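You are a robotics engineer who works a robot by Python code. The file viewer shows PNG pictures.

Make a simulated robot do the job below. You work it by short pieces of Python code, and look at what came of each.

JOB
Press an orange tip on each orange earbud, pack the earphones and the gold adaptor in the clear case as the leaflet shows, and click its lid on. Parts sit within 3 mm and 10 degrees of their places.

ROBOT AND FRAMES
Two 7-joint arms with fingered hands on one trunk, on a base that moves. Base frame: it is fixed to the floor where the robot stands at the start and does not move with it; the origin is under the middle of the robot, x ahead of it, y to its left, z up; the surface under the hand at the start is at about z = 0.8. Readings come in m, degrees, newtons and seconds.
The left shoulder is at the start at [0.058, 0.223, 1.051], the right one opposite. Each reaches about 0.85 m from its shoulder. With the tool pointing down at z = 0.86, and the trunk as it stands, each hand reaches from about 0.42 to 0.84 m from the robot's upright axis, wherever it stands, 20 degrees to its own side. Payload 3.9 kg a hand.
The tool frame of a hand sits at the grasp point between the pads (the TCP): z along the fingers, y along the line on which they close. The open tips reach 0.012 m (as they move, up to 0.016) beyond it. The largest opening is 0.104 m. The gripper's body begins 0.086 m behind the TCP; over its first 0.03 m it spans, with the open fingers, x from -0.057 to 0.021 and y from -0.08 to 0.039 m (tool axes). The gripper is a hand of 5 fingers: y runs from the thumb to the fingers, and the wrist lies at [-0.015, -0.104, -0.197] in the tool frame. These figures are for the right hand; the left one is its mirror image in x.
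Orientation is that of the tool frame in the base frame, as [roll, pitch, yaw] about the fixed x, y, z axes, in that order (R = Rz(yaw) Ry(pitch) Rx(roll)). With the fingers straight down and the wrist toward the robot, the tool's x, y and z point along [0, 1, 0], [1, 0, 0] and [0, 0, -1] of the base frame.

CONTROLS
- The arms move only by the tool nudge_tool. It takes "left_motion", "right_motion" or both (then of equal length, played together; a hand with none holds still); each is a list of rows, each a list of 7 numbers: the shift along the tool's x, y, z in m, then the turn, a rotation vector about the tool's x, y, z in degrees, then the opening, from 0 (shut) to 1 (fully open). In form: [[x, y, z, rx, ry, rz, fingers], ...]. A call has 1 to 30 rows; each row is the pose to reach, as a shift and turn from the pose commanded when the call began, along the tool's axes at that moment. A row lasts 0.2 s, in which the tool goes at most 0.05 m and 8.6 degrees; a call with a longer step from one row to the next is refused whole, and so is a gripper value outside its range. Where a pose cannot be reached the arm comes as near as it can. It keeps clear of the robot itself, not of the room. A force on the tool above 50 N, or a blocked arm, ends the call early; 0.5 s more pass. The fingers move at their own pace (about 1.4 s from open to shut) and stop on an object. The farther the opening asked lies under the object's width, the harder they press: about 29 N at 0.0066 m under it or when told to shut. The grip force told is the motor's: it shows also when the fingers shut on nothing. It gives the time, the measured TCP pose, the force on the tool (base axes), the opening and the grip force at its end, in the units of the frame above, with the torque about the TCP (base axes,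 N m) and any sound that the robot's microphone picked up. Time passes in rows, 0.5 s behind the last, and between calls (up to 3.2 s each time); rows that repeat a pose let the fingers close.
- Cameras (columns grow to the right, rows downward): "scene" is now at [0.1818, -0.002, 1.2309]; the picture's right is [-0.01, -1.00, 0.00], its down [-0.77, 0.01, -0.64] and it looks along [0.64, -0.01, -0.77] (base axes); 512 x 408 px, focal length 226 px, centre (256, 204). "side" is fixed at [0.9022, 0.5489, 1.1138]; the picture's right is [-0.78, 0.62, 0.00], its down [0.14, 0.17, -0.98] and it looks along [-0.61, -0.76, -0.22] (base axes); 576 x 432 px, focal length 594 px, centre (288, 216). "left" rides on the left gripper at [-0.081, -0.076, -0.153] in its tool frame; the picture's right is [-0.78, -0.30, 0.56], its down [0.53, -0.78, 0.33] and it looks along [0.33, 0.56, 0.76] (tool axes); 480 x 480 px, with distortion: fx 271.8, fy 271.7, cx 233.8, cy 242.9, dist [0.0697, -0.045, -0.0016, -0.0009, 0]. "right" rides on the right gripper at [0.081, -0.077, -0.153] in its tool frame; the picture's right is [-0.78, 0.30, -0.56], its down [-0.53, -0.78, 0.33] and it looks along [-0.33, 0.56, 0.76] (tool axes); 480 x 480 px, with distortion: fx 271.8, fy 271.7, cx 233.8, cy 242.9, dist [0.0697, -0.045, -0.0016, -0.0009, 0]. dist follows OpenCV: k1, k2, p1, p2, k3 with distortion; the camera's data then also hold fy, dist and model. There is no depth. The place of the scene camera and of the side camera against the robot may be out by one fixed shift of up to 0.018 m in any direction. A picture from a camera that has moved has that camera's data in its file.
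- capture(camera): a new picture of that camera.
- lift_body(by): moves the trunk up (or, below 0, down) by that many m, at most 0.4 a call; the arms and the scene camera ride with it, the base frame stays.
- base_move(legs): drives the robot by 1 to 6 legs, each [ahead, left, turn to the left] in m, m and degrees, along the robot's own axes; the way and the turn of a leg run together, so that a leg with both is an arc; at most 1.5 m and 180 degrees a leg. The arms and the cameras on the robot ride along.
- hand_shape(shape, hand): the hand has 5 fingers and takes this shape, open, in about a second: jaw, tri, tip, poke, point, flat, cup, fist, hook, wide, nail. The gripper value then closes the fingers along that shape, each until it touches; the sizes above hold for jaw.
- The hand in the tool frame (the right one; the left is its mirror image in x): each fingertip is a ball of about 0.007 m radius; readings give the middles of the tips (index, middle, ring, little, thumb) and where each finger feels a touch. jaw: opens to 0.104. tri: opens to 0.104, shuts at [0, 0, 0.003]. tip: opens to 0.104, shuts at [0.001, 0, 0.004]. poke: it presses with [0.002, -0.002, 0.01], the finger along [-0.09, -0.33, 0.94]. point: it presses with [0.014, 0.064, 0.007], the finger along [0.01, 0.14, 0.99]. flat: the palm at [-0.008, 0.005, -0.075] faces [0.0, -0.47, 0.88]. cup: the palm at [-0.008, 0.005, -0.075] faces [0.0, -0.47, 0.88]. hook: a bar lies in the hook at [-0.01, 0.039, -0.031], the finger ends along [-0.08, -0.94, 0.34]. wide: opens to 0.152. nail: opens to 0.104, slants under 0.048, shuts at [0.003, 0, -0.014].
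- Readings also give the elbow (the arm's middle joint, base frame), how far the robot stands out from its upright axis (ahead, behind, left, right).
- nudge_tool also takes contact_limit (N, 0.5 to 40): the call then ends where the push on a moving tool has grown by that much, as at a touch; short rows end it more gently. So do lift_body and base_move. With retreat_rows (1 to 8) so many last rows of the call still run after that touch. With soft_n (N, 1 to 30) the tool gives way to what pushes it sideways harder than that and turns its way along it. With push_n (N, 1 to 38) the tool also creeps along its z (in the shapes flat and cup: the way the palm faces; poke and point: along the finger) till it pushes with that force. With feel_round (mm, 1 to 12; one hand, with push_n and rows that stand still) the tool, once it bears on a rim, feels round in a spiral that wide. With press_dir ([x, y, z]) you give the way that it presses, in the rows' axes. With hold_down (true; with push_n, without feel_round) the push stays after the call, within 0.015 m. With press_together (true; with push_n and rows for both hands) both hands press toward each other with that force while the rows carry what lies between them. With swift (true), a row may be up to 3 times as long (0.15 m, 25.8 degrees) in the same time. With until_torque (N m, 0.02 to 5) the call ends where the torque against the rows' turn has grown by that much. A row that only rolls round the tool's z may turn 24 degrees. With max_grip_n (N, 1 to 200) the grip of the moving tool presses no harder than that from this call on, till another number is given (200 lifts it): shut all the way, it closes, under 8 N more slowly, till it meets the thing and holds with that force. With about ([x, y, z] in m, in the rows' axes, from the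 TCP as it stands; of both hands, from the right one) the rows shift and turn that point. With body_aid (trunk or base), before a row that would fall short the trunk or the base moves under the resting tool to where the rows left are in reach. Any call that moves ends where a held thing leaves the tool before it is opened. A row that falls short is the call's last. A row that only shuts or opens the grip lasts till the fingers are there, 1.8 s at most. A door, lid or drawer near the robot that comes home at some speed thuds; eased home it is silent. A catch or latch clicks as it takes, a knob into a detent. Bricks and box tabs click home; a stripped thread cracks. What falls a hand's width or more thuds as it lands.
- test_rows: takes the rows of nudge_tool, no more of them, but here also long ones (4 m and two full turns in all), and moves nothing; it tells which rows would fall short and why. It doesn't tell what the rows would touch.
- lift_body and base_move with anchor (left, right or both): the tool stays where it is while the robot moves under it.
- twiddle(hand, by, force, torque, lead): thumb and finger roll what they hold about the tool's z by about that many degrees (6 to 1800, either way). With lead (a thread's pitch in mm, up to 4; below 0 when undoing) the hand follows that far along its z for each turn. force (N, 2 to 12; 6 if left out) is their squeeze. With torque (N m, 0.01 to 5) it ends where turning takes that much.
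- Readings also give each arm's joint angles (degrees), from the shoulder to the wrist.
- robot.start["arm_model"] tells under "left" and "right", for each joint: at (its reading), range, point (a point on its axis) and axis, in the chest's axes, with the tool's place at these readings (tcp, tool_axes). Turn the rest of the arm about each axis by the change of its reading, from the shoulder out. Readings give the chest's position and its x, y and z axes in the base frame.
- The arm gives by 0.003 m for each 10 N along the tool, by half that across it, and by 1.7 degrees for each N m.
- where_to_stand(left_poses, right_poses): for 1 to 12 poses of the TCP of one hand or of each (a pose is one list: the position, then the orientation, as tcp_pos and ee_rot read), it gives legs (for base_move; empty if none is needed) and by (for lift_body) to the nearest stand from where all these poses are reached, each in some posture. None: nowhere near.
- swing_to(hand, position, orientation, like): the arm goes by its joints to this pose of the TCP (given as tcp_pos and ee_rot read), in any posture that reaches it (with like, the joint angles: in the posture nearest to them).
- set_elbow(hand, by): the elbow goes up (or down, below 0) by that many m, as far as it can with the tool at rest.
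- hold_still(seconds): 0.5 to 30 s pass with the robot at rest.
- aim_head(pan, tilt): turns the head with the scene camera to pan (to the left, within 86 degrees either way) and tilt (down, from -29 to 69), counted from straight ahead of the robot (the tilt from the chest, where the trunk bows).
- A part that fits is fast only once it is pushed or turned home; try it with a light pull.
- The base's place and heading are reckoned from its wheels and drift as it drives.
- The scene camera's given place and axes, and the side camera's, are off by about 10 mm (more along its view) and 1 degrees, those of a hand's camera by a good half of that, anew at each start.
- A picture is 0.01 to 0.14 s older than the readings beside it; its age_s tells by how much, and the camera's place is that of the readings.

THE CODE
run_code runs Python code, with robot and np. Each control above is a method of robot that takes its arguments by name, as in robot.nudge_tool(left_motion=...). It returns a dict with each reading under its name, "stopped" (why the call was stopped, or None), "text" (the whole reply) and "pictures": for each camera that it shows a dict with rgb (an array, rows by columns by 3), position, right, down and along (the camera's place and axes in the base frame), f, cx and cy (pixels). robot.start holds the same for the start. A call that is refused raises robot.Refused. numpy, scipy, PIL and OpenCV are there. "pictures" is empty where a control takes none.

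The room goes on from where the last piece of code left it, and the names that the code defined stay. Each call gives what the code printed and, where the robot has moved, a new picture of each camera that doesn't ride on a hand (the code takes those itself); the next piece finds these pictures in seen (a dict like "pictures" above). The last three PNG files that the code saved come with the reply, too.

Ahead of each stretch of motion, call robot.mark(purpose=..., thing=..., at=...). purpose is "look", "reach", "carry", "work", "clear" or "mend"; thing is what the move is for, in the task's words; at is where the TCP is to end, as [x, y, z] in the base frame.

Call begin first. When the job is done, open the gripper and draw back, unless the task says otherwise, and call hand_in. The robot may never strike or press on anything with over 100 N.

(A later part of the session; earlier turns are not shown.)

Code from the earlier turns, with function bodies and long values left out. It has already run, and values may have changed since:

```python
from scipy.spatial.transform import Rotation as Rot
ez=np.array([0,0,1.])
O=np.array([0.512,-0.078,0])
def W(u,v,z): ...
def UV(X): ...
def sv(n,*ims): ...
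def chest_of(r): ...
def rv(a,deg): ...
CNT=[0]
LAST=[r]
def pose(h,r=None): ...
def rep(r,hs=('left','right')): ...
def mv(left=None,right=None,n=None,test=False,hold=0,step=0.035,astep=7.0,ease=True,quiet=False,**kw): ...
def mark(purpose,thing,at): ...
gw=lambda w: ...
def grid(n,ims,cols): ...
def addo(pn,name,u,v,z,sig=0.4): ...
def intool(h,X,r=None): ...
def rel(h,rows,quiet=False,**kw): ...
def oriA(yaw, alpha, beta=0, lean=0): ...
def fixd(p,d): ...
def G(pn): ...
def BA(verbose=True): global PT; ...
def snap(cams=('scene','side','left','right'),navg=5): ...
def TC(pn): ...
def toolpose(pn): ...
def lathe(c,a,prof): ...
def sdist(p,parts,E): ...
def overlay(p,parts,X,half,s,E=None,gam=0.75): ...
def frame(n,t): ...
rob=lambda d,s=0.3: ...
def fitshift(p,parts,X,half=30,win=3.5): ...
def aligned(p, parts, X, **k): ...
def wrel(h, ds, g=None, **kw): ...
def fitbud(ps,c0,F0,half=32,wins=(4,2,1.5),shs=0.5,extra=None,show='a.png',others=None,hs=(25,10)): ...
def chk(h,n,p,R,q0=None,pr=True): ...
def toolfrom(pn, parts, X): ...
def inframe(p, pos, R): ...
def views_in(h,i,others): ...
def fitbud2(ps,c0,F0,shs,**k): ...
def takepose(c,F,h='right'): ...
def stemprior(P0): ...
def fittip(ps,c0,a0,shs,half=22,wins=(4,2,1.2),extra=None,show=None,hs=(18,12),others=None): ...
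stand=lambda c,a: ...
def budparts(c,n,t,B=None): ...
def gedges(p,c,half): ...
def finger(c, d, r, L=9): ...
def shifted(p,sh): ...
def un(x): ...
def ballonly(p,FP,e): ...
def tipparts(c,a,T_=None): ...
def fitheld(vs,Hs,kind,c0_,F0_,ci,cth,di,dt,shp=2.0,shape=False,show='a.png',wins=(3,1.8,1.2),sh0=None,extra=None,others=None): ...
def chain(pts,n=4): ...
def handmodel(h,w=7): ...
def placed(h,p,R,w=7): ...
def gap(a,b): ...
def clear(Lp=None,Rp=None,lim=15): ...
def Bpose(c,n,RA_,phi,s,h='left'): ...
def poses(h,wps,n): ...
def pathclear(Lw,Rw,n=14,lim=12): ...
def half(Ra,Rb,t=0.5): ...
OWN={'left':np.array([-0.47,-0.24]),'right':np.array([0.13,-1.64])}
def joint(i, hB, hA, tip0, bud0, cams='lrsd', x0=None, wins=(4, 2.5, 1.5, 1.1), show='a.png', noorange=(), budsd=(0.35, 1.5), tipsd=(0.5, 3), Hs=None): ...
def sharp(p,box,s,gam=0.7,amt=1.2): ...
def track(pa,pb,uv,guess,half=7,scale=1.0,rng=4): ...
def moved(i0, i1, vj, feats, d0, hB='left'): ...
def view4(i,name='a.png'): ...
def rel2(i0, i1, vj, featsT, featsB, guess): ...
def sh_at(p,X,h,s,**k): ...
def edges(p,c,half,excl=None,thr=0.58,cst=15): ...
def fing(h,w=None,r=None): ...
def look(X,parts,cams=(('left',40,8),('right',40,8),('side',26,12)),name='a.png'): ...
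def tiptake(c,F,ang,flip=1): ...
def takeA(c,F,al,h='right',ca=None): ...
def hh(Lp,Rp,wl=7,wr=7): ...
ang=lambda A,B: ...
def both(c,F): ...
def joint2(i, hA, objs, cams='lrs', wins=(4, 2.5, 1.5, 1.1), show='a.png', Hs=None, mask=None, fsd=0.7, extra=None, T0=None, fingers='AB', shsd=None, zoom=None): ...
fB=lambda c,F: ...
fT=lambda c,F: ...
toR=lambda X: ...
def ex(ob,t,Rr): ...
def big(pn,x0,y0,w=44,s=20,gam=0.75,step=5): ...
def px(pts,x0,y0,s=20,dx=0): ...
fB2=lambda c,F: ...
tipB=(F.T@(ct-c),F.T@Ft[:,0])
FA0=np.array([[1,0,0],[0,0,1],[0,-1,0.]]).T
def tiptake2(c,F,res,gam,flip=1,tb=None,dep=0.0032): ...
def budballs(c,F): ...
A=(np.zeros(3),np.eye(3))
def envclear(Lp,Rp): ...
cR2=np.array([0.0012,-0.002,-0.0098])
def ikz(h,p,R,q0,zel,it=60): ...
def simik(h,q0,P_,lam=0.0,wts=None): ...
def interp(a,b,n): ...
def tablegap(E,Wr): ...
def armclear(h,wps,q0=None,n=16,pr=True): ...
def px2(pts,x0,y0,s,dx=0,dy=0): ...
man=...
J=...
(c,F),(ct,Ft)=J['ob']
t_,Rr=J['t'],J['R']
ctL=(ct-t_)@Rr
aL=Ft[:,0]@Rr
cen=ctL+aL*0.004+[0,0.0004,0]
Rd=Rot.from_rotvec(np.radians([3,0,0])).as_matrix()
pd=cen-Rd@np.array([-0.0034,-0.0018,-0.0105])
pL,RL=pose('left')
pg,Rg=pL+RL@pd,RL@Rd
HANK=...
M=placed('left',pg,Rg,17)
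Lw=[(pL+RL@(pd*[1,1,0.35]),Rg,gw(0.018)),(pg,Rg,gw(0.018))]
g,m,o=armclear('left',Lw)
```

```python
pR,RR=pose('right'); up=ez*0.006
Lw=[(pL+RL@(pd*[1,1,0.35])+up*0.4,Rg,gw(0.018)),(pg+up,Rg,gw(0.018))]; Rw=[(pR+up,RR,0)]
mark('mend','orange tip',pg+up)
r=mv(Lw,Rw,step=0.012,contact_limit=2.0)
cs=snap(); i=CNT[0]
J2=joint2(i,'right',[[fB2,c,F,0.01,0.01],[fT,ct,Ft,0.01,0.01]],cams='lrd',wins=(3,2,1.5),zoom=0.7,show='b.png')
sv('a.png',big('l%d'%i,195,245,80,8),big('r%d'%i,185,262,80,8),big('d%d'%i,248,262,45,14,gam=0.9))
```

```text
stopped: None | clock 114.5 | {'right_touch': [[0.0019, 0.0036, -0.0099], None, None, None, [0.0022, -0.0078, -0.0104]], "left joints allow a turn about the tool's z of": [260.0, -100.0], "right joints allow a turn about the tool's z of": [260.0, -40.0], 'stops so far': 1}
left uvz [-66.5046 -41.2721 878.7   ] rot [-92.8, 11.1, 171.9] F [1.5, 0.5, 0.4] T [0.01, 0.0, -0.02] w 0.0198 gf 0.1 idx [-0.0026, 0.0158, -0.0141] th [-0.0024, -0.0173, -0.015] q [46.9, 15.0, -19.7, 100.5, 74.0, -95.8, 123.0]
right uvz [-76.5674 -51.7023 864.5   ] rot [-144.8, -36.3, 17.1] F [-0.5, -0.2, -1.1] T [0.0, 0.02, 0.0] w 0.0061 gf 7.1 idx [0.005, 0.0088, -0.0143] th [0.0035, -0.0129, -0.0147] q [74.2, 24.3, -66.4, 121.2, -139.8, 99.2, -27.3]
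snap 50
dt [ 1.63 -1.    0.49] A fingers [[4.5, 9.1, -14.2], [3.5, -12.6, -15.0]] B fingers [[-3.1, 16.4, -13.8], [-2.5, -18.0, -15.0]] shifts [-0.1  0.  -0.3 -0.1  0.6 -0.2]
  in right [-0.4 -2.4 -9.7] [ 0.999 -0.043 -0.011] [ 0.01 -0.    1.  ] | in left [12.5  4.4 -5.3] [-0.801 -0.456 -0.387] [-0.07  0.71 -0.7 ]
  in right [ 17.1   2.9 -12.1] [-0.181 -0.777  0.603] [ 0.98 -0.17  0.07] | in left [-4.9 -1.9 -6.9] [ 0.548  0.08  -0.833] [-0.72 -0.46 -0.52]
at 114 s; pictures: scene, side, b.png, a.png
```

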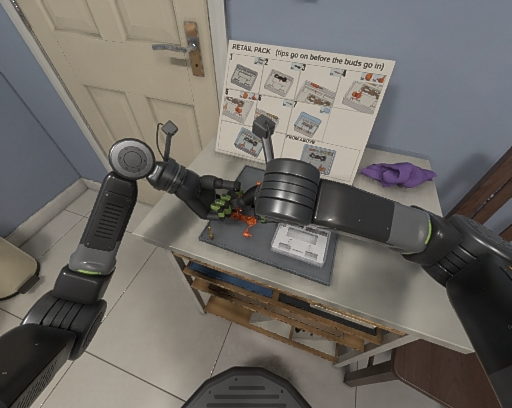

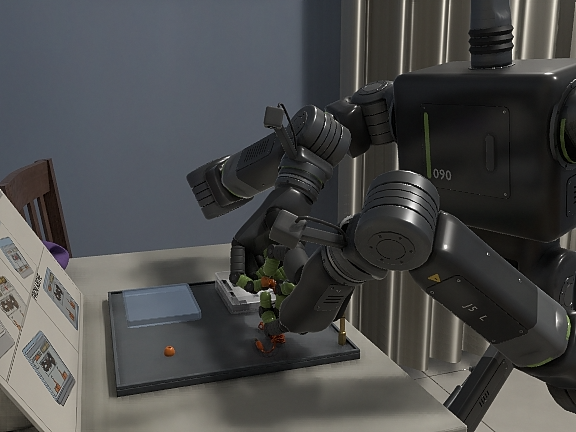

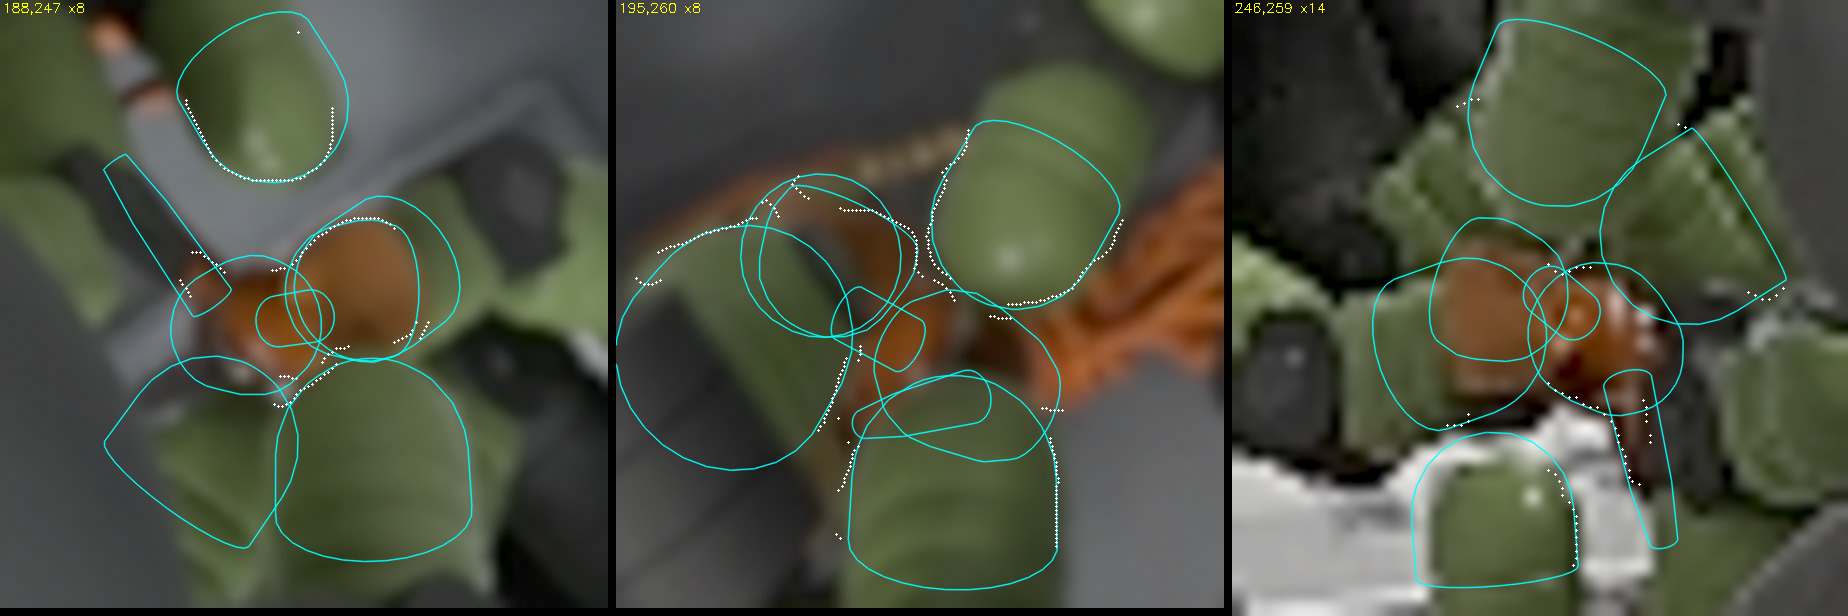

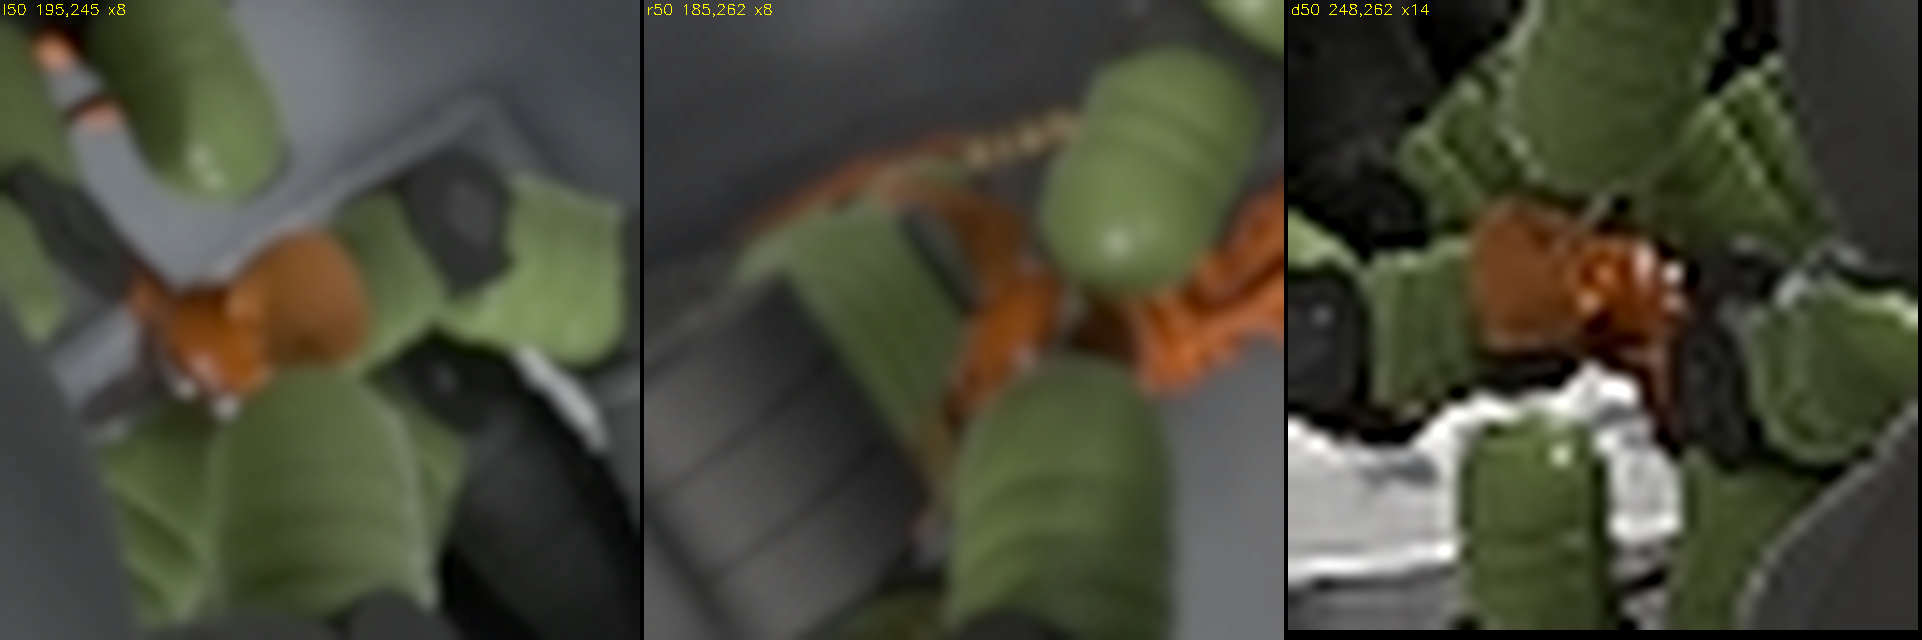

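```python
r=rel('left',[[0,0,0,0,0,0,0]]*2,max_grip_n=6)
cs=snap(); i=CNT[0]
sv('a.png',big('l%d'%i,195,245,80,8),big('r%d'%i,185,262,80,8),big('d%d'%i,248,262,45,14,gam=0.9))
```

```text
stopped: None | clock 116.2 | {'left_mean force': [0.17, 0.42, 0.14], 'left_touch': [[-0.0032, 0.0042, -0.0075], None, None, None, [-0.0014, -0.0076, -0.0098]], 'right_mean force': [-0.22, -0.33, 0.25], 'right_touch': [[0.0015, 0.0037, -0.0096], None, None, None, [0.002, -0.0073, -0.0118]], "left joints allow a turn about the tool's z of": [260.0, -100.0], 'stops so far': 1}
left uvz [-66.5628 -41.401  878.6   ] rot [-92.8, 11.1, 171.8] F [0.7, 0.8, -1.0] T [0.02, -0.01, -0.06] w 0.006 gf 6.6 idx [-0.0035, 0.009, -0.0133] th [-0.0017, -0.0133, -0.0147] q [46.9, 15.0, -19.7, 100.5, 74.0, -95.8, 122.9]
snap 51
at 116 s; pictures: scene, side, a.png
```

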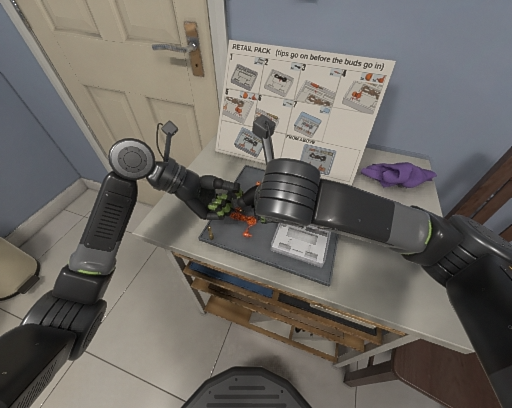

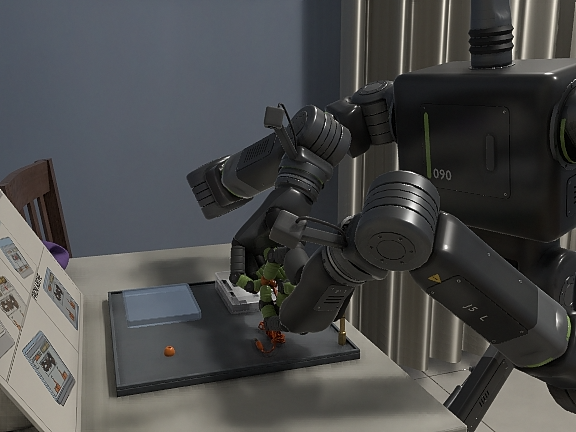

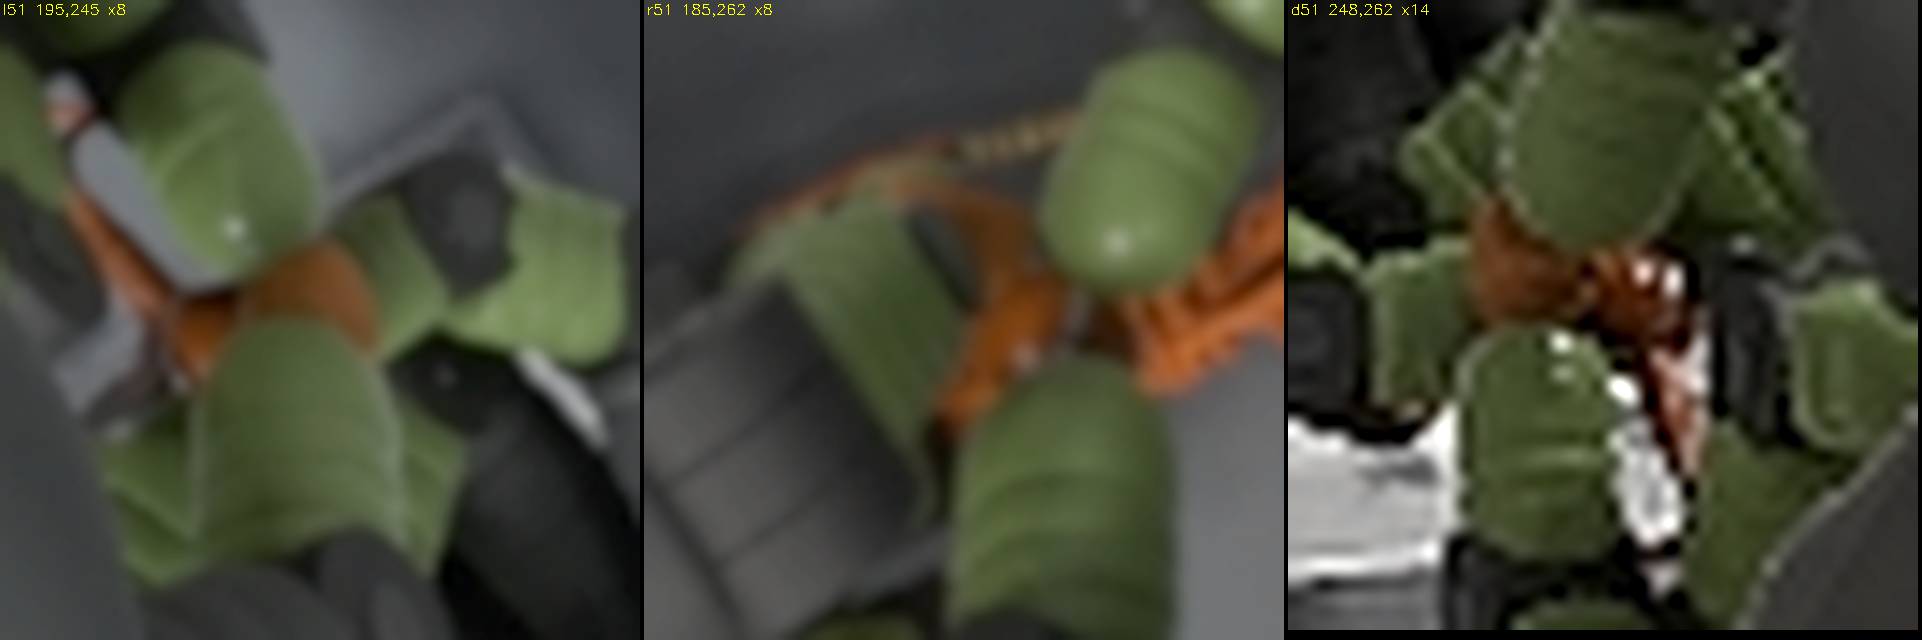

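```python
nL=np.array([-0.80,-0.456,-0.387])
pL,RL=pose('left'); mark('mend','orange tip',pL+RL@nL*0.012)
rows=[[*(nL*d/1000),0,0,0,0] for d in (1,2,3,4,5)]
r=robot.nudge_tool(left_motion=[[float(v) for v in x] for x in rows],right_motion=[[0,0,0,0,0,0,0]]*5,max_grip_n=9,contact_limit=3.0); LAST[0]=r; rep(r)
cs=snap(); i=CNT[0]
sv('a.png',big('l%d'%i,195,245,80,8),big('r%d'%i,185,262,80,8),big('d%d'%i,248,262,45,14,gam=0.9))
```

```text
stopped: stopped in row 5 (right hand): the force on the tool changed by as much as was asked; the commanded pose now lies on the row's line, as far along as the tool got | clock 117.7 | {'left_touch': [[-0.0022, 0.0038, -0.0073], None, None, None, [-0.0018, -0.0083, -0.0095]], 'right_touch': [[0.0033, 0.0037, -0.0099], None, None, None, [0.0025, -0.0072, -0.0104]], "left joints allow a turn about the tool's z of": [260.0, -100.0], "right joints allow a turn about the tool's z of": [260.0, -40.0], 'stops so far': 1, 'stopped in row 5 (right hand)': "the force on the tool changed by as much as was asked; the commanded pose now lies on the row's line, as far along as the tool got"}
left uvz [-67.9806 -40.7608 880.2   ] rot [-92.7, 11.2, 172.0] F [0.2, 1.6, 0.4] T [-0.03, -0.02, 0.0] w 0.0055 gf 8.8 idx [-0.0035, 0.0096, -0.0128] th [-0.0023, -0.0123, -0.0147] q [47.1, 15.0, -19.6, 100.3, 74.1, -95.9, 122.9]
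right uvz [-75.4242 -50.2013 866.3   ] rot [-144.8, -36.3, 17.1] F [0.3, -0.8, 1.3] T [0.03, 0.0, -0.03] w 0.005 gf 9.4 idx [0.0053, 0.0086, -0.0131] th [0.0036, -0.0136, -0.0147] q [74.2, 24.3, -66.3, 121.2, -139.7, 99.2, -27.3]
snap 52
at 118 s; pictures: scene, side, a.png
```

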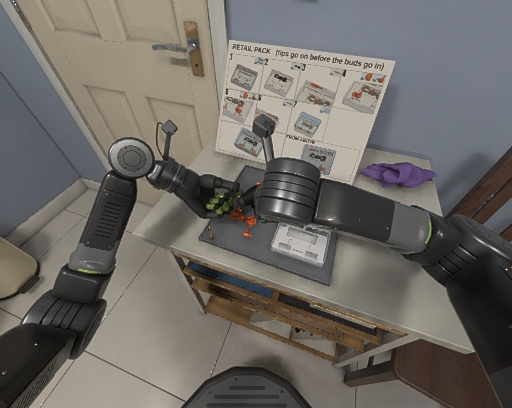

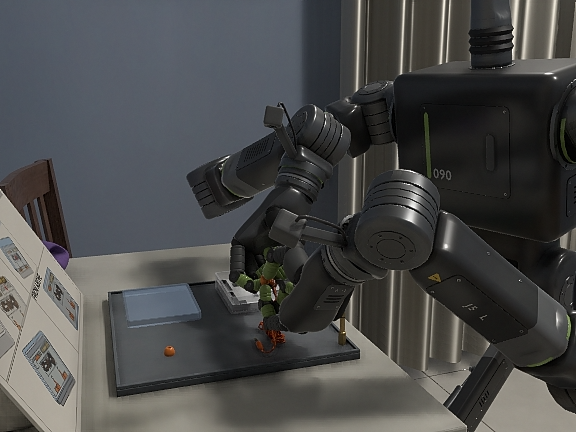

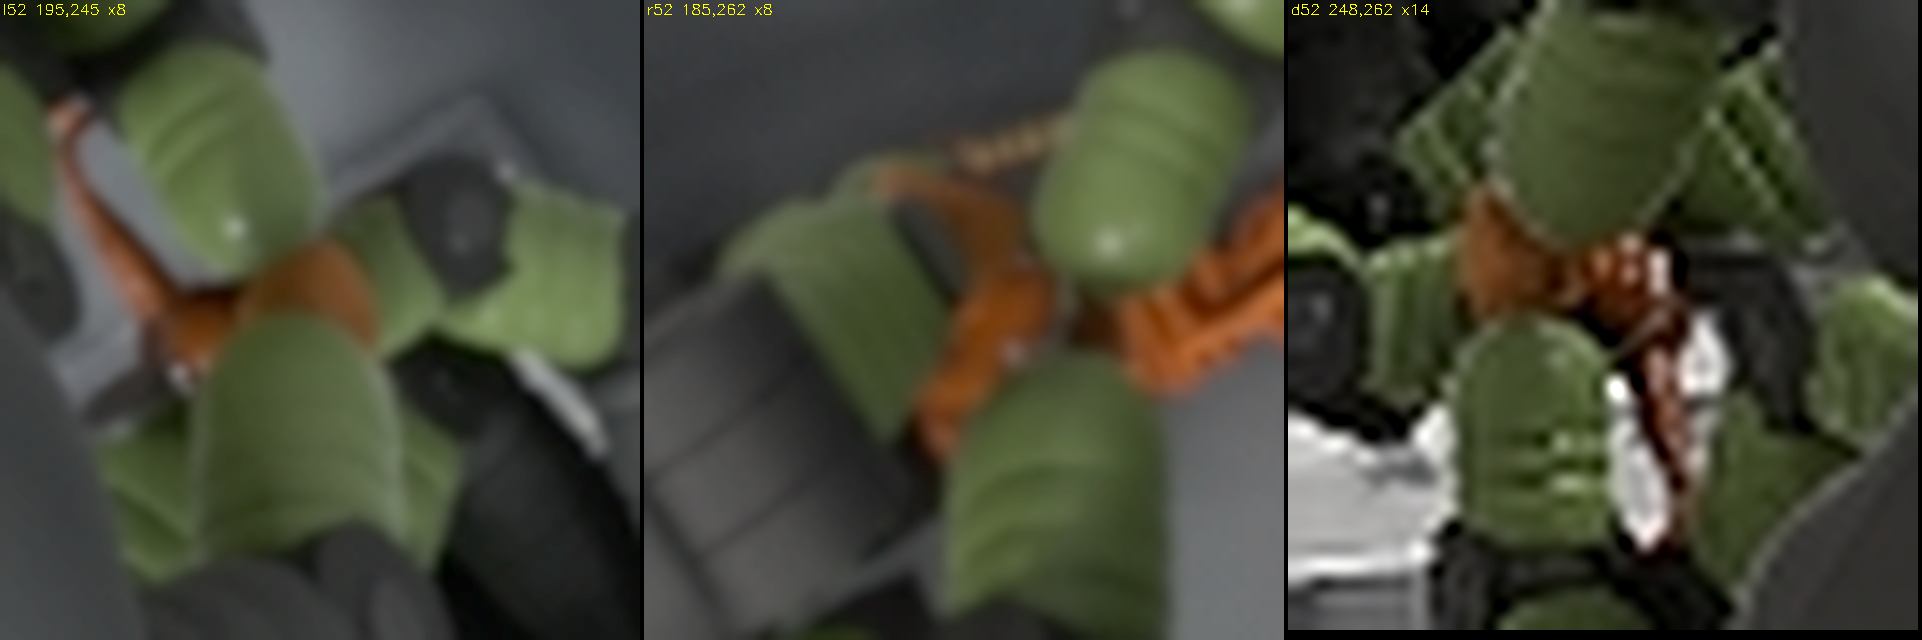

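```python
rows=[[0,0,0,0,0,0,0]]+[[*(nL*d/1000),0,0,0,0] for d in (1,2,3,4,5,6,7,8)]
r=robot.nudge_tool(left_motion=[[float(v) for v in x] for x in rows],right_motion=[[0,0,0,0,0,0,0]]*len(rows),max_grip_n=13,contact_limit=5.0); LAST[0]=r; rep(r)
cs=snap(); i=CNT[0]
sv('a.png',big('l%d'%i,195,245,80,8),big('r%d'%i,185,262,80,8),big('d%d'%i,248,262,45,14,gam=0.9))
```

```text
stopped: stopped in row 7 (left hand): the force on the tool changed by as much as was asked; the commanded pose now lies on the row's line, as far along as the tool got | clock 119.7 | {'left_touch': [[-0.0014, 0.0042, -0.0079], None, None, None, [-0.0018, -0.0068, -0.0093]], 'right_touch': [[0.0031, 0.0029, -0.0082], None, None, None, [0.0031, -0.0077, -0.0077]], "left joints allow a turn about the tool's z of": [260.0, -100.0], "right joints allow a turn about the tool's z of": [260.0, -40.0], 'stops so far': 1, 'stopped in row 7 (left hand)': "the force on the tool changed by as much as was asked; the commanded pose now lies on the row's line, as far along as the tool got"}
left uvz [-68.5233 -39.0417 882.2   ] rot [-92.7, 11.2, 171.9] F [0.6, 1.8, -1.0] T [0.04, -0.03, -0.01] w 0.0039 gf 12.7 idx [-0.0038, 0.0087, -0.0125] th [-0.0023, -0.0123, -0.0147] q [47.6, 15.0, -19.5, 99.8, 74.3, -96.0, 122.7]
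right uvz [-75.2828 -50.5755 867.7   ] rot [-144.8, -36.3, 17.1] F [-0.7, -1.4, 0.9] T [0.03, 0.0, -0.01] w 0.0047 gf 12.6 idx [0.0049, 0.0077, -0.014] th [0.0044, -0.0125, -0.0149] q [74.4, 24.3, -66.1, 121.1, -139.5, 99.2, -27.4]
snap 53
at 120 s; pictures: scene, side, a.png
```

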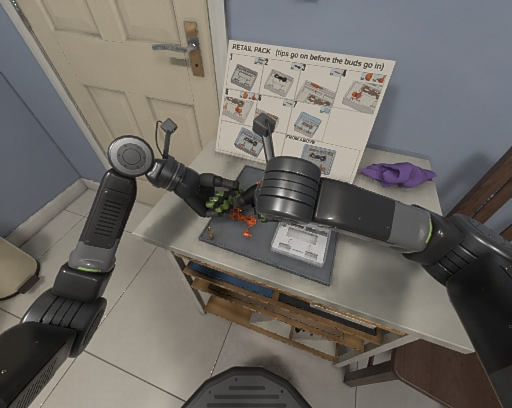

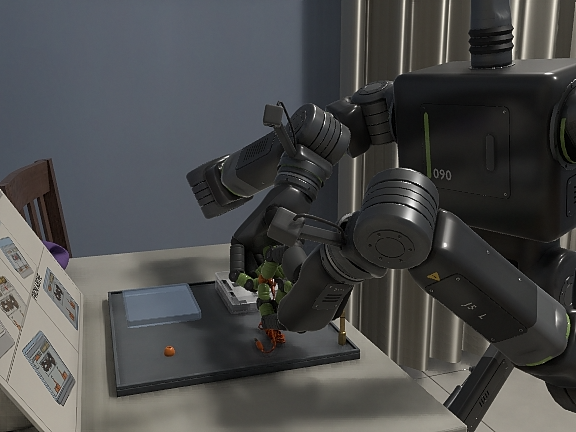

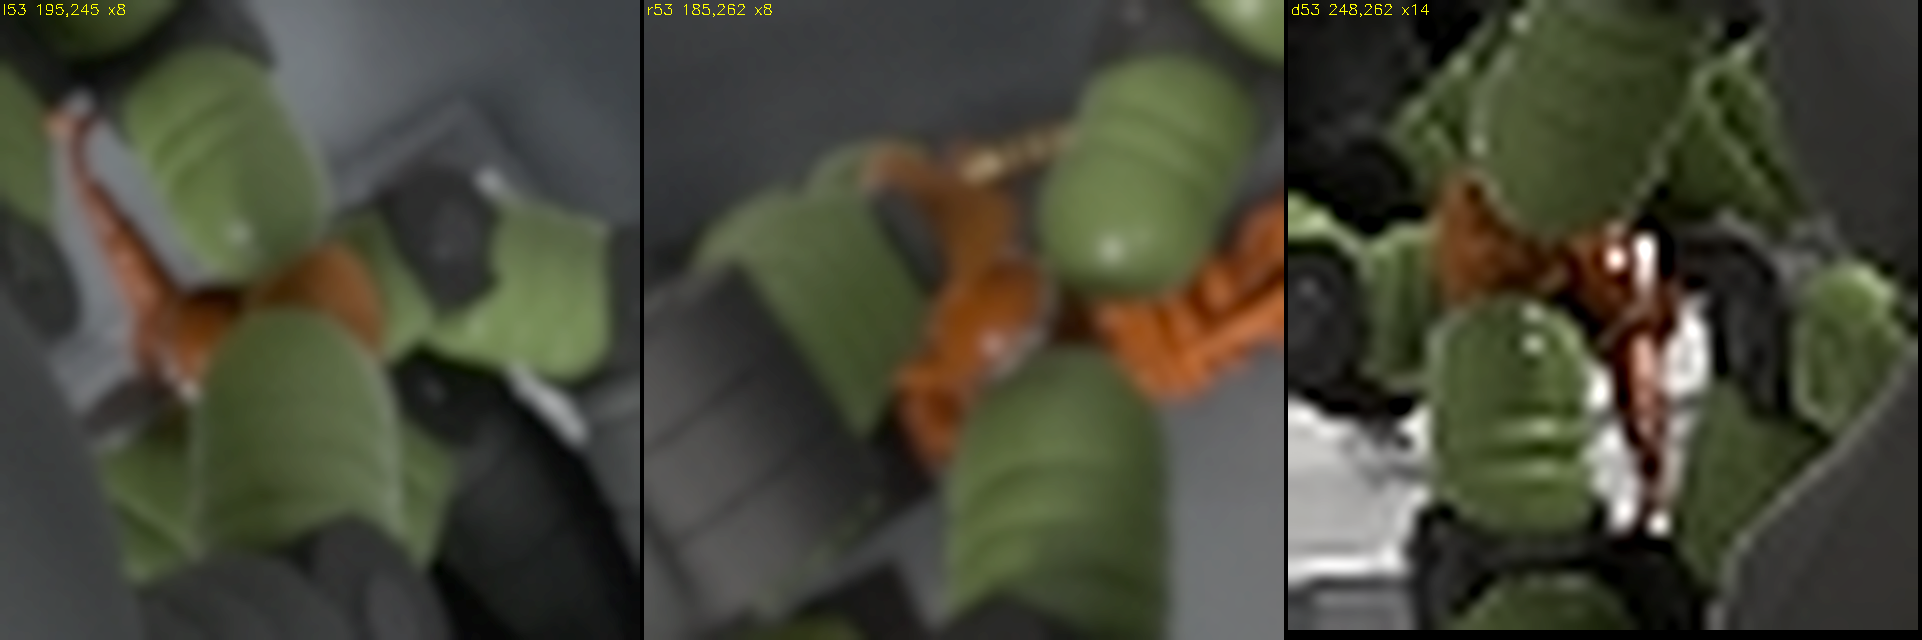

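```python
pR,RR=pose('right'); d=np.array([0.0033,0,0.0028]); mark('mend','left earbud',pR+RR@d)
g=gw(0.013)
r=rel('right',[[0,0,0,0,0,0,g],[*d,0,0,0,g]],max_grip_n=8)
cs=snap(); i=CNT[0]
sv('a.png',big('l%d'%i,195,245,80,8),big('r%d'%i,185,262,80,8),big('d%d'%i,248,262,45,14,gam=0.9))
pR,RR=pose('right')
grid('b.png',[overlay(shifted(TC('r%d'%i),OWN['right']),fB2(np.array([-0.0012,-0.002,-0.0103]),FA0),np.array([0,0,-0.01]),36,9)],1)
```

```text
stopped: None | clock 121.2 | {'left_touch': [[-0.0036, 0.004, -0.0071], None, None, None, [-0.0025, -0.0078, -0.008]], 'right_touch': [None, None, None, None, [0.0036, -0.0074, -0.0151]], "right joints allow a turn about the tool's z of": [260.0, -40.0], 'stops so far': 1}
right uvz [-78.2494 -48.3826 869.3   ] rot [-144.8, -36.3, 17.1] F [-1.3, 0.7, -0.1] T [-0.01, 0.01, 0.04] w 0.0134 gf 0.0 idx [0.0029, 0.0137, -0.0148] th [0.003, -0.0156, -0.0153] q [74.6, 23.7, -66.3, 120.1, -139.7, 98.9, -27.6]
snap 54
at 121 s; pictures: scene, side, a.png, b.png
```

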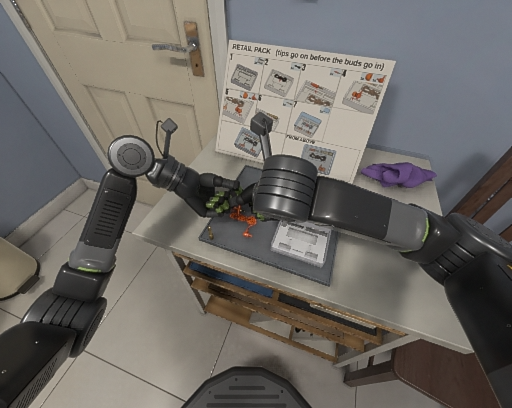

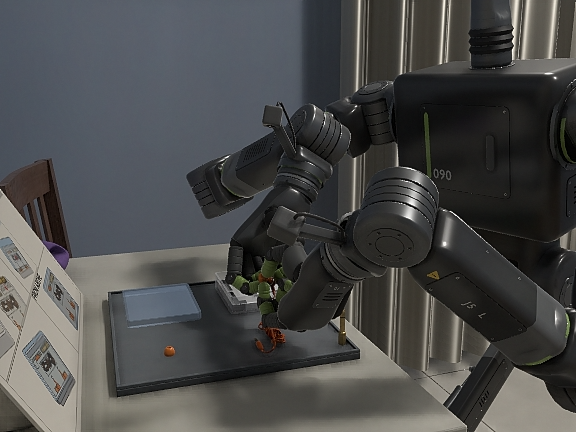

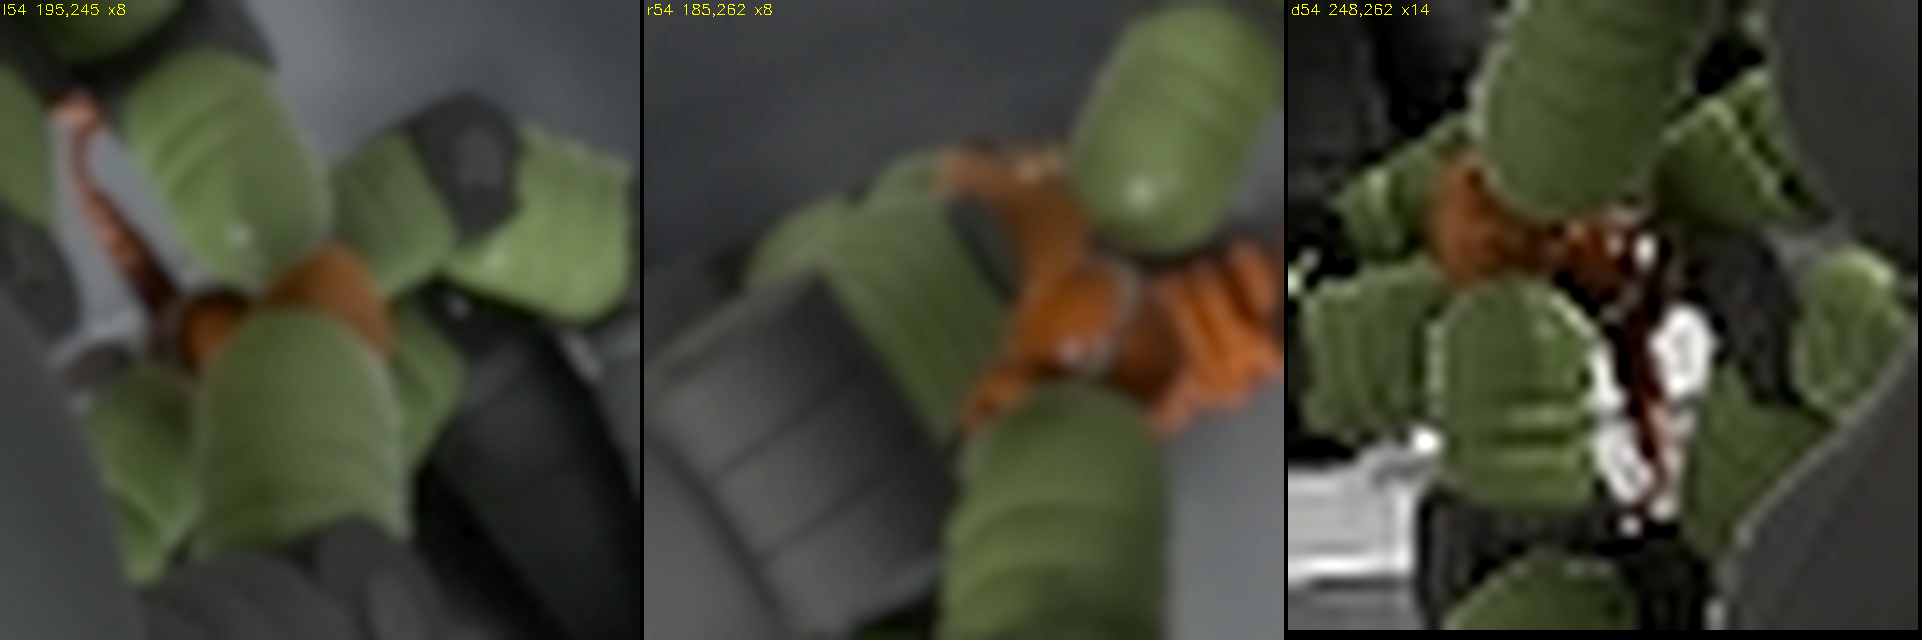

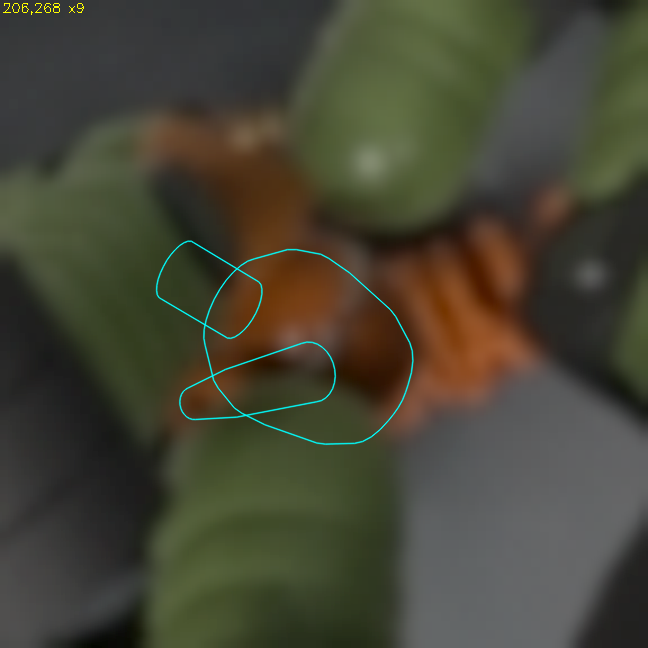

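```python
r=rel('right',[[0,0,0,0,0,0,0]]*2,max_grip_n=10)
cs=snap(); i=CNT[0]
sv('a.png',big('l%d'%i,195,245,80,8),big('r%d'%i,185,262,80,8),big('d%d'%i,248,262,45,14,gam=0.9))
cR3=np.array([-0.0012,-0.002,-0.0112])
J2=joint2(i,'right',[[fB2,cR3,F,0.01,0.01],[fT,ct-c+cR3,Ft,0.01,0.01]],cams='lrd',wins=(3,2,1.5),zoom=0.7,show='b.png')
```

```text
stopped: None | clock 122.5 | {'left_mean force': [-0.31, -0.02, -0.14], 'left_touch': [[-0.0058, 0.0025, -0.0069], None, None, None, [-0.0045, -0.0085, -0.0082]], 'right_mean force': [0.04, -0.09, 0.02], 'right_touch': [[0.0026, 0.0053, -0.014], None, None, None, [0.0038, -0.0062, -0.0154]], "right joints allow a turn about the tool's z of": [260.0, -40.0], 'stops so far': 1}
right uvz [-78.1559 -48.3472 869.5   ] rot [-144.8, -36.3, 17.1] F [0.7, -1.0, -0.8] T [0.0, 0.01, 0.02] w 0.0063 gf 9.6 idx [0.0043, 0.0093, -0.0132] th [0.003, -0.0124, -0.0153] q [74.6, 23.7, -66.3, 120.1, -139.6, 99.0, -27.6]
snap 55
dt [-1.02  0.28  2.05] A fingers [[3.1, 9.2, -13.9], [2.0, -11.9, -15.4]] B fingers [[-4.8, 7.8, -13.2], [-4.1, -12.1, -13.9]] shifts [ 0.  -0.1 -0.2  0.1  0.4 -0.3]
  in right [ -1.2  -2.  -11.2] [ 0.999 -0.043 -0.011] [ 0.01 -0.    1.  ] | in left [12.2  2.9 -4. ] [-0.802 -0.457 -0.385] [-0.07  0.71 -0.7 ]
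  in right [ 16.4   3.3 -13.6] [-0.181 -0.777  0.603] [ 0.98 -0.17  0.07] | in left [-5.2 -3.4 -5.5] [ 0.546  0.081 -0.834] [-0.72 -0.46 -0.52]
at 122 s; pictures: scene, side, a.png, b.png
```

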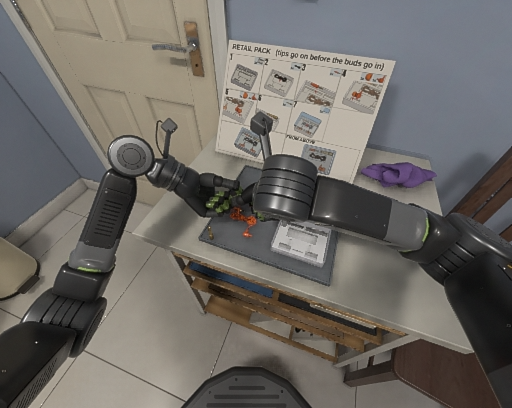

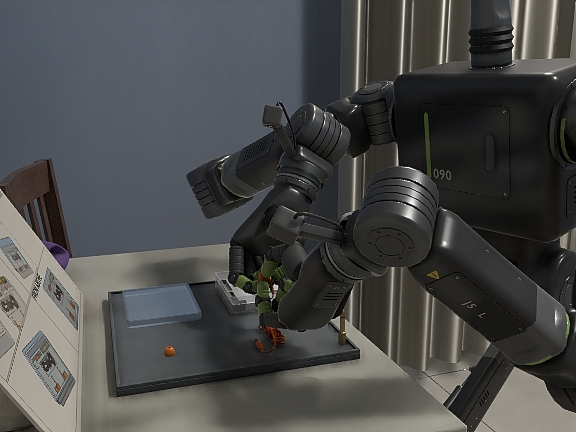

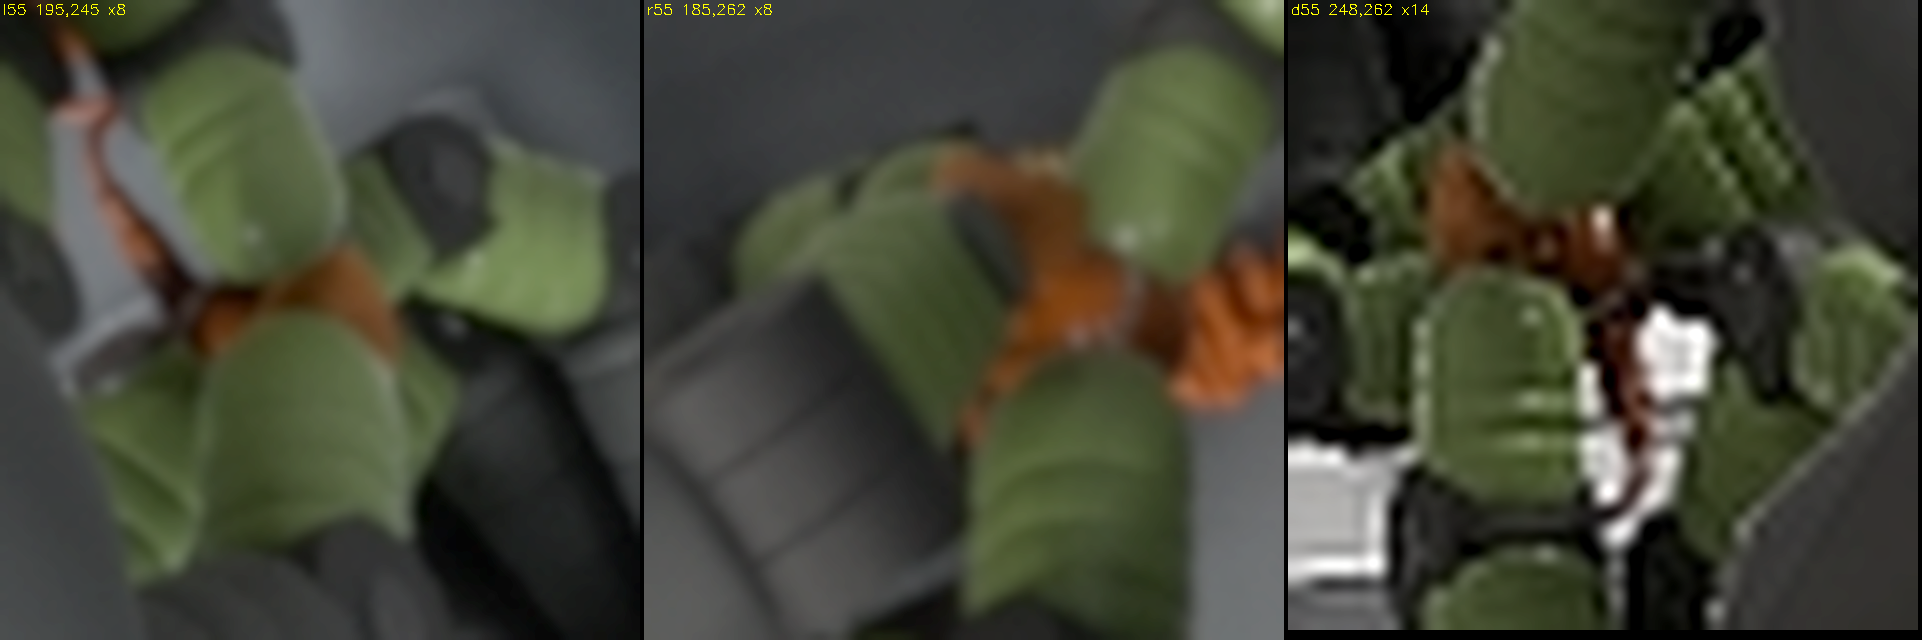

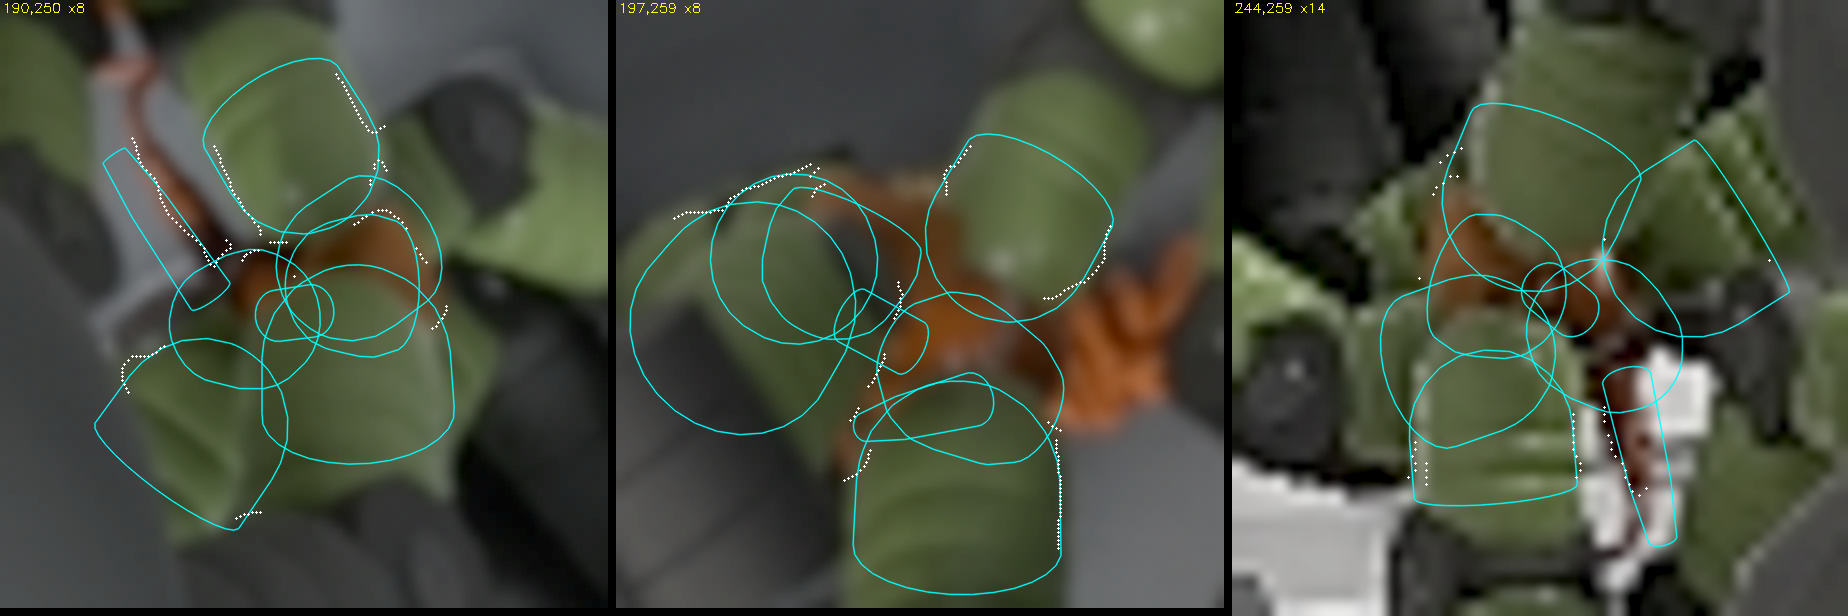

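```python
pR,RR=pose('right'); pL,RL=pose('left')
piv=np.array([0.013,-0.001,-0.0135]); kax=np.array([0,-0.61,-0.79])
t_,Rr=J2['t'],J2['R']; print('pivot in left',(piv-t_)@Rr*1000)
pLc=pR+RR@t_
def swing(th):
    Rq=rv(kax,th); return pR+RR@(piv-Rq@piv),RR@Rq
for th in (0,15,30,45,60,75,90,100):
    Pp=swing(th); print(th,[(float(a),b) for a,b in hh((pLc,RL),Pp,5,6)],'zA',np.round(UV(Pp[1][:,2]+O),2),'xA',np.round(UV(Pp[1][:,0]+O),2),round(envclear((pL,RL),Pp)))
g,m,o=armclear('right',[(*swing(th),0) for th in (25,50,75,100)]); print([int(x[3]) for x in o])
```

```text
pivot in left [ 0.0031 -4.2816 -6.97  ]
0 [(3.2, 'Lthumb-Rthumb'), (4.2, 'Lindex-Rindex'), (6.2, 'Lcurl-Rthumb')] zA [-0.75  0.03 -0.66] xA [-0.49  0.64  0.59] 20
15 [(4.8, 'Lthumb-Rthumb'), (4.9, 'Lindex-Rindex'), (8.9, 'Lcurl-Rthumb')] zA [-0.66 -0.06 -0.75] xA [-0.69  0.46  0.56] 20
30 [(5.4, 'Lindex-Rindex'), (6.2, 'Lthumb-Rthumb'), (9.6, 'Lthumb-Rindex')] zA [-0.54 -0.12 -0.84] xA [-0.83  0.26  0.5 ] 20
45 [(5.6, 'Lindex-Rindex'), (7.1, 'Lthumb-Rthumb'), (8.7, 'Lthumb-Rindex')] zA [-0.39 -0.14 -0.91] xA [-0.92  0.03  0.39] 20
60 [(5.7, 'Lindex-Rindex'), (7.5, 'Lthumb-Rindex'), (7.7, 'Lthumb-Rthumb')] zA [-0.24 -0.13 -0.96] xA [-0.94 -0.19  0.27] 20
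75 [(5.5, 'Lindex-Rindex'), (6.1, 'Lthumb-Rindex'), (7.9, 'Lthumb-Rthumb')] zA [-0.1  -0.08 -0.99] xA [-0.91 -0.41  0.12] 20
90 [(4.3, 'Lthumb-Rindex'), (5.0, 'Lindex-Rindex'), (7.7, 'Lthumb-Rthumb')] zA [ 0.04  0.   -1.  ] xA [-0.81 -0.59 -0.03] 20
100 [(3.1, 'Lthumb-Rindex'), (4.6, 'Lindex-Rindex'), (7.4, 'Lthumb-Rthumb')] zA [ 0.12  0.07 -0.99] xA [-0.71 -0.69 -0.14] 20
right forearm-table min 73 (row 0) end 182 | margin min 16 end 30 | elbow z end 1.044 [  98.   23.  -83.  108. -124.   85. -121.]
[16, 17, 18, 19, 21, 22, 23, 24, 25, 26, 27, 27, 28, 29, 29, 30]
at 122 s; pictures: none, as the robot has not moved
```

```python
mark('mend','orange tip',swing(25)[0])
rows=[[0,0,0,*(kax*th),0] for th in (4,9,14,20,25)]
r=rel('right',rows,about=[float(v) for v in piv],contact_limit=3.0); rep(r,['left'])
cs=snap(); i=CNT[0]
def v3(i,name='a.png'): sv(name,big('l%d'%i,195,245,80,8),big('r%d'%i,185,262,80,8),big('d%d'%i,248,258,45,14,gam=0.9))
v3(i)
```

```text
stopped: None | clock 123.8 | {'left_touch': [[-0.0049, 0.0033, -0.0068], None, None, None, [-0.005, -0.0087, -0.0066]], 'right_touch': [[0.0029, 0.0044, -0.0144], None, None, None, [0.0029, -0.0059, -0.0149]], "right joints allow a turn about the tool's z of": [260.0, -190.0], 'stops so far': 1}
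right uvz [-72.6014 -46.3553 867.    ] rot [-161.6, -31.6, 46.6] F [-1.3, -0.6, 0.3] T [0.0, 0.0, 0.0] w 0.0064 gf 10.2 idx [0.0027, 0.0099, -0.0133] th [0.0028, -0.0112, -0.0159] q [81.1, 26.1, -70.8, 118.1, -134.7, 94.5, -50.4]
stopped: None | clock 123.8 | {'left_touch': [[-0.0049, 0.0033, -0.0068], None, None, None, [-0.005, -0.0087, -0.0066]], 'right_touch': [[0.0029, 0.0044, -0.0144], None, None, None, [0.0029, -0.0059, -0.0149]], "right joints allow a turn about the tool's z of": [260.0, -190.0], 'stops so far': 1}
left uvz [-69.4609 -38.5407 883.    ] rot [-92.8, 11.2, 172.0] F [1.2, 0.4, 1.6] T [-0.02, 0.01, 0.03] w 0.0023 gf 13.1 idx [-0.0048, 0.0066, -0.0129] th [-0.0017, -0.0109, -0.0152] q [47.7, 15.0, -19.6, 100.0, 74.3, -96.1, 123.0]
snap 56
at 124 s; pictures: scene, side, a.png
```

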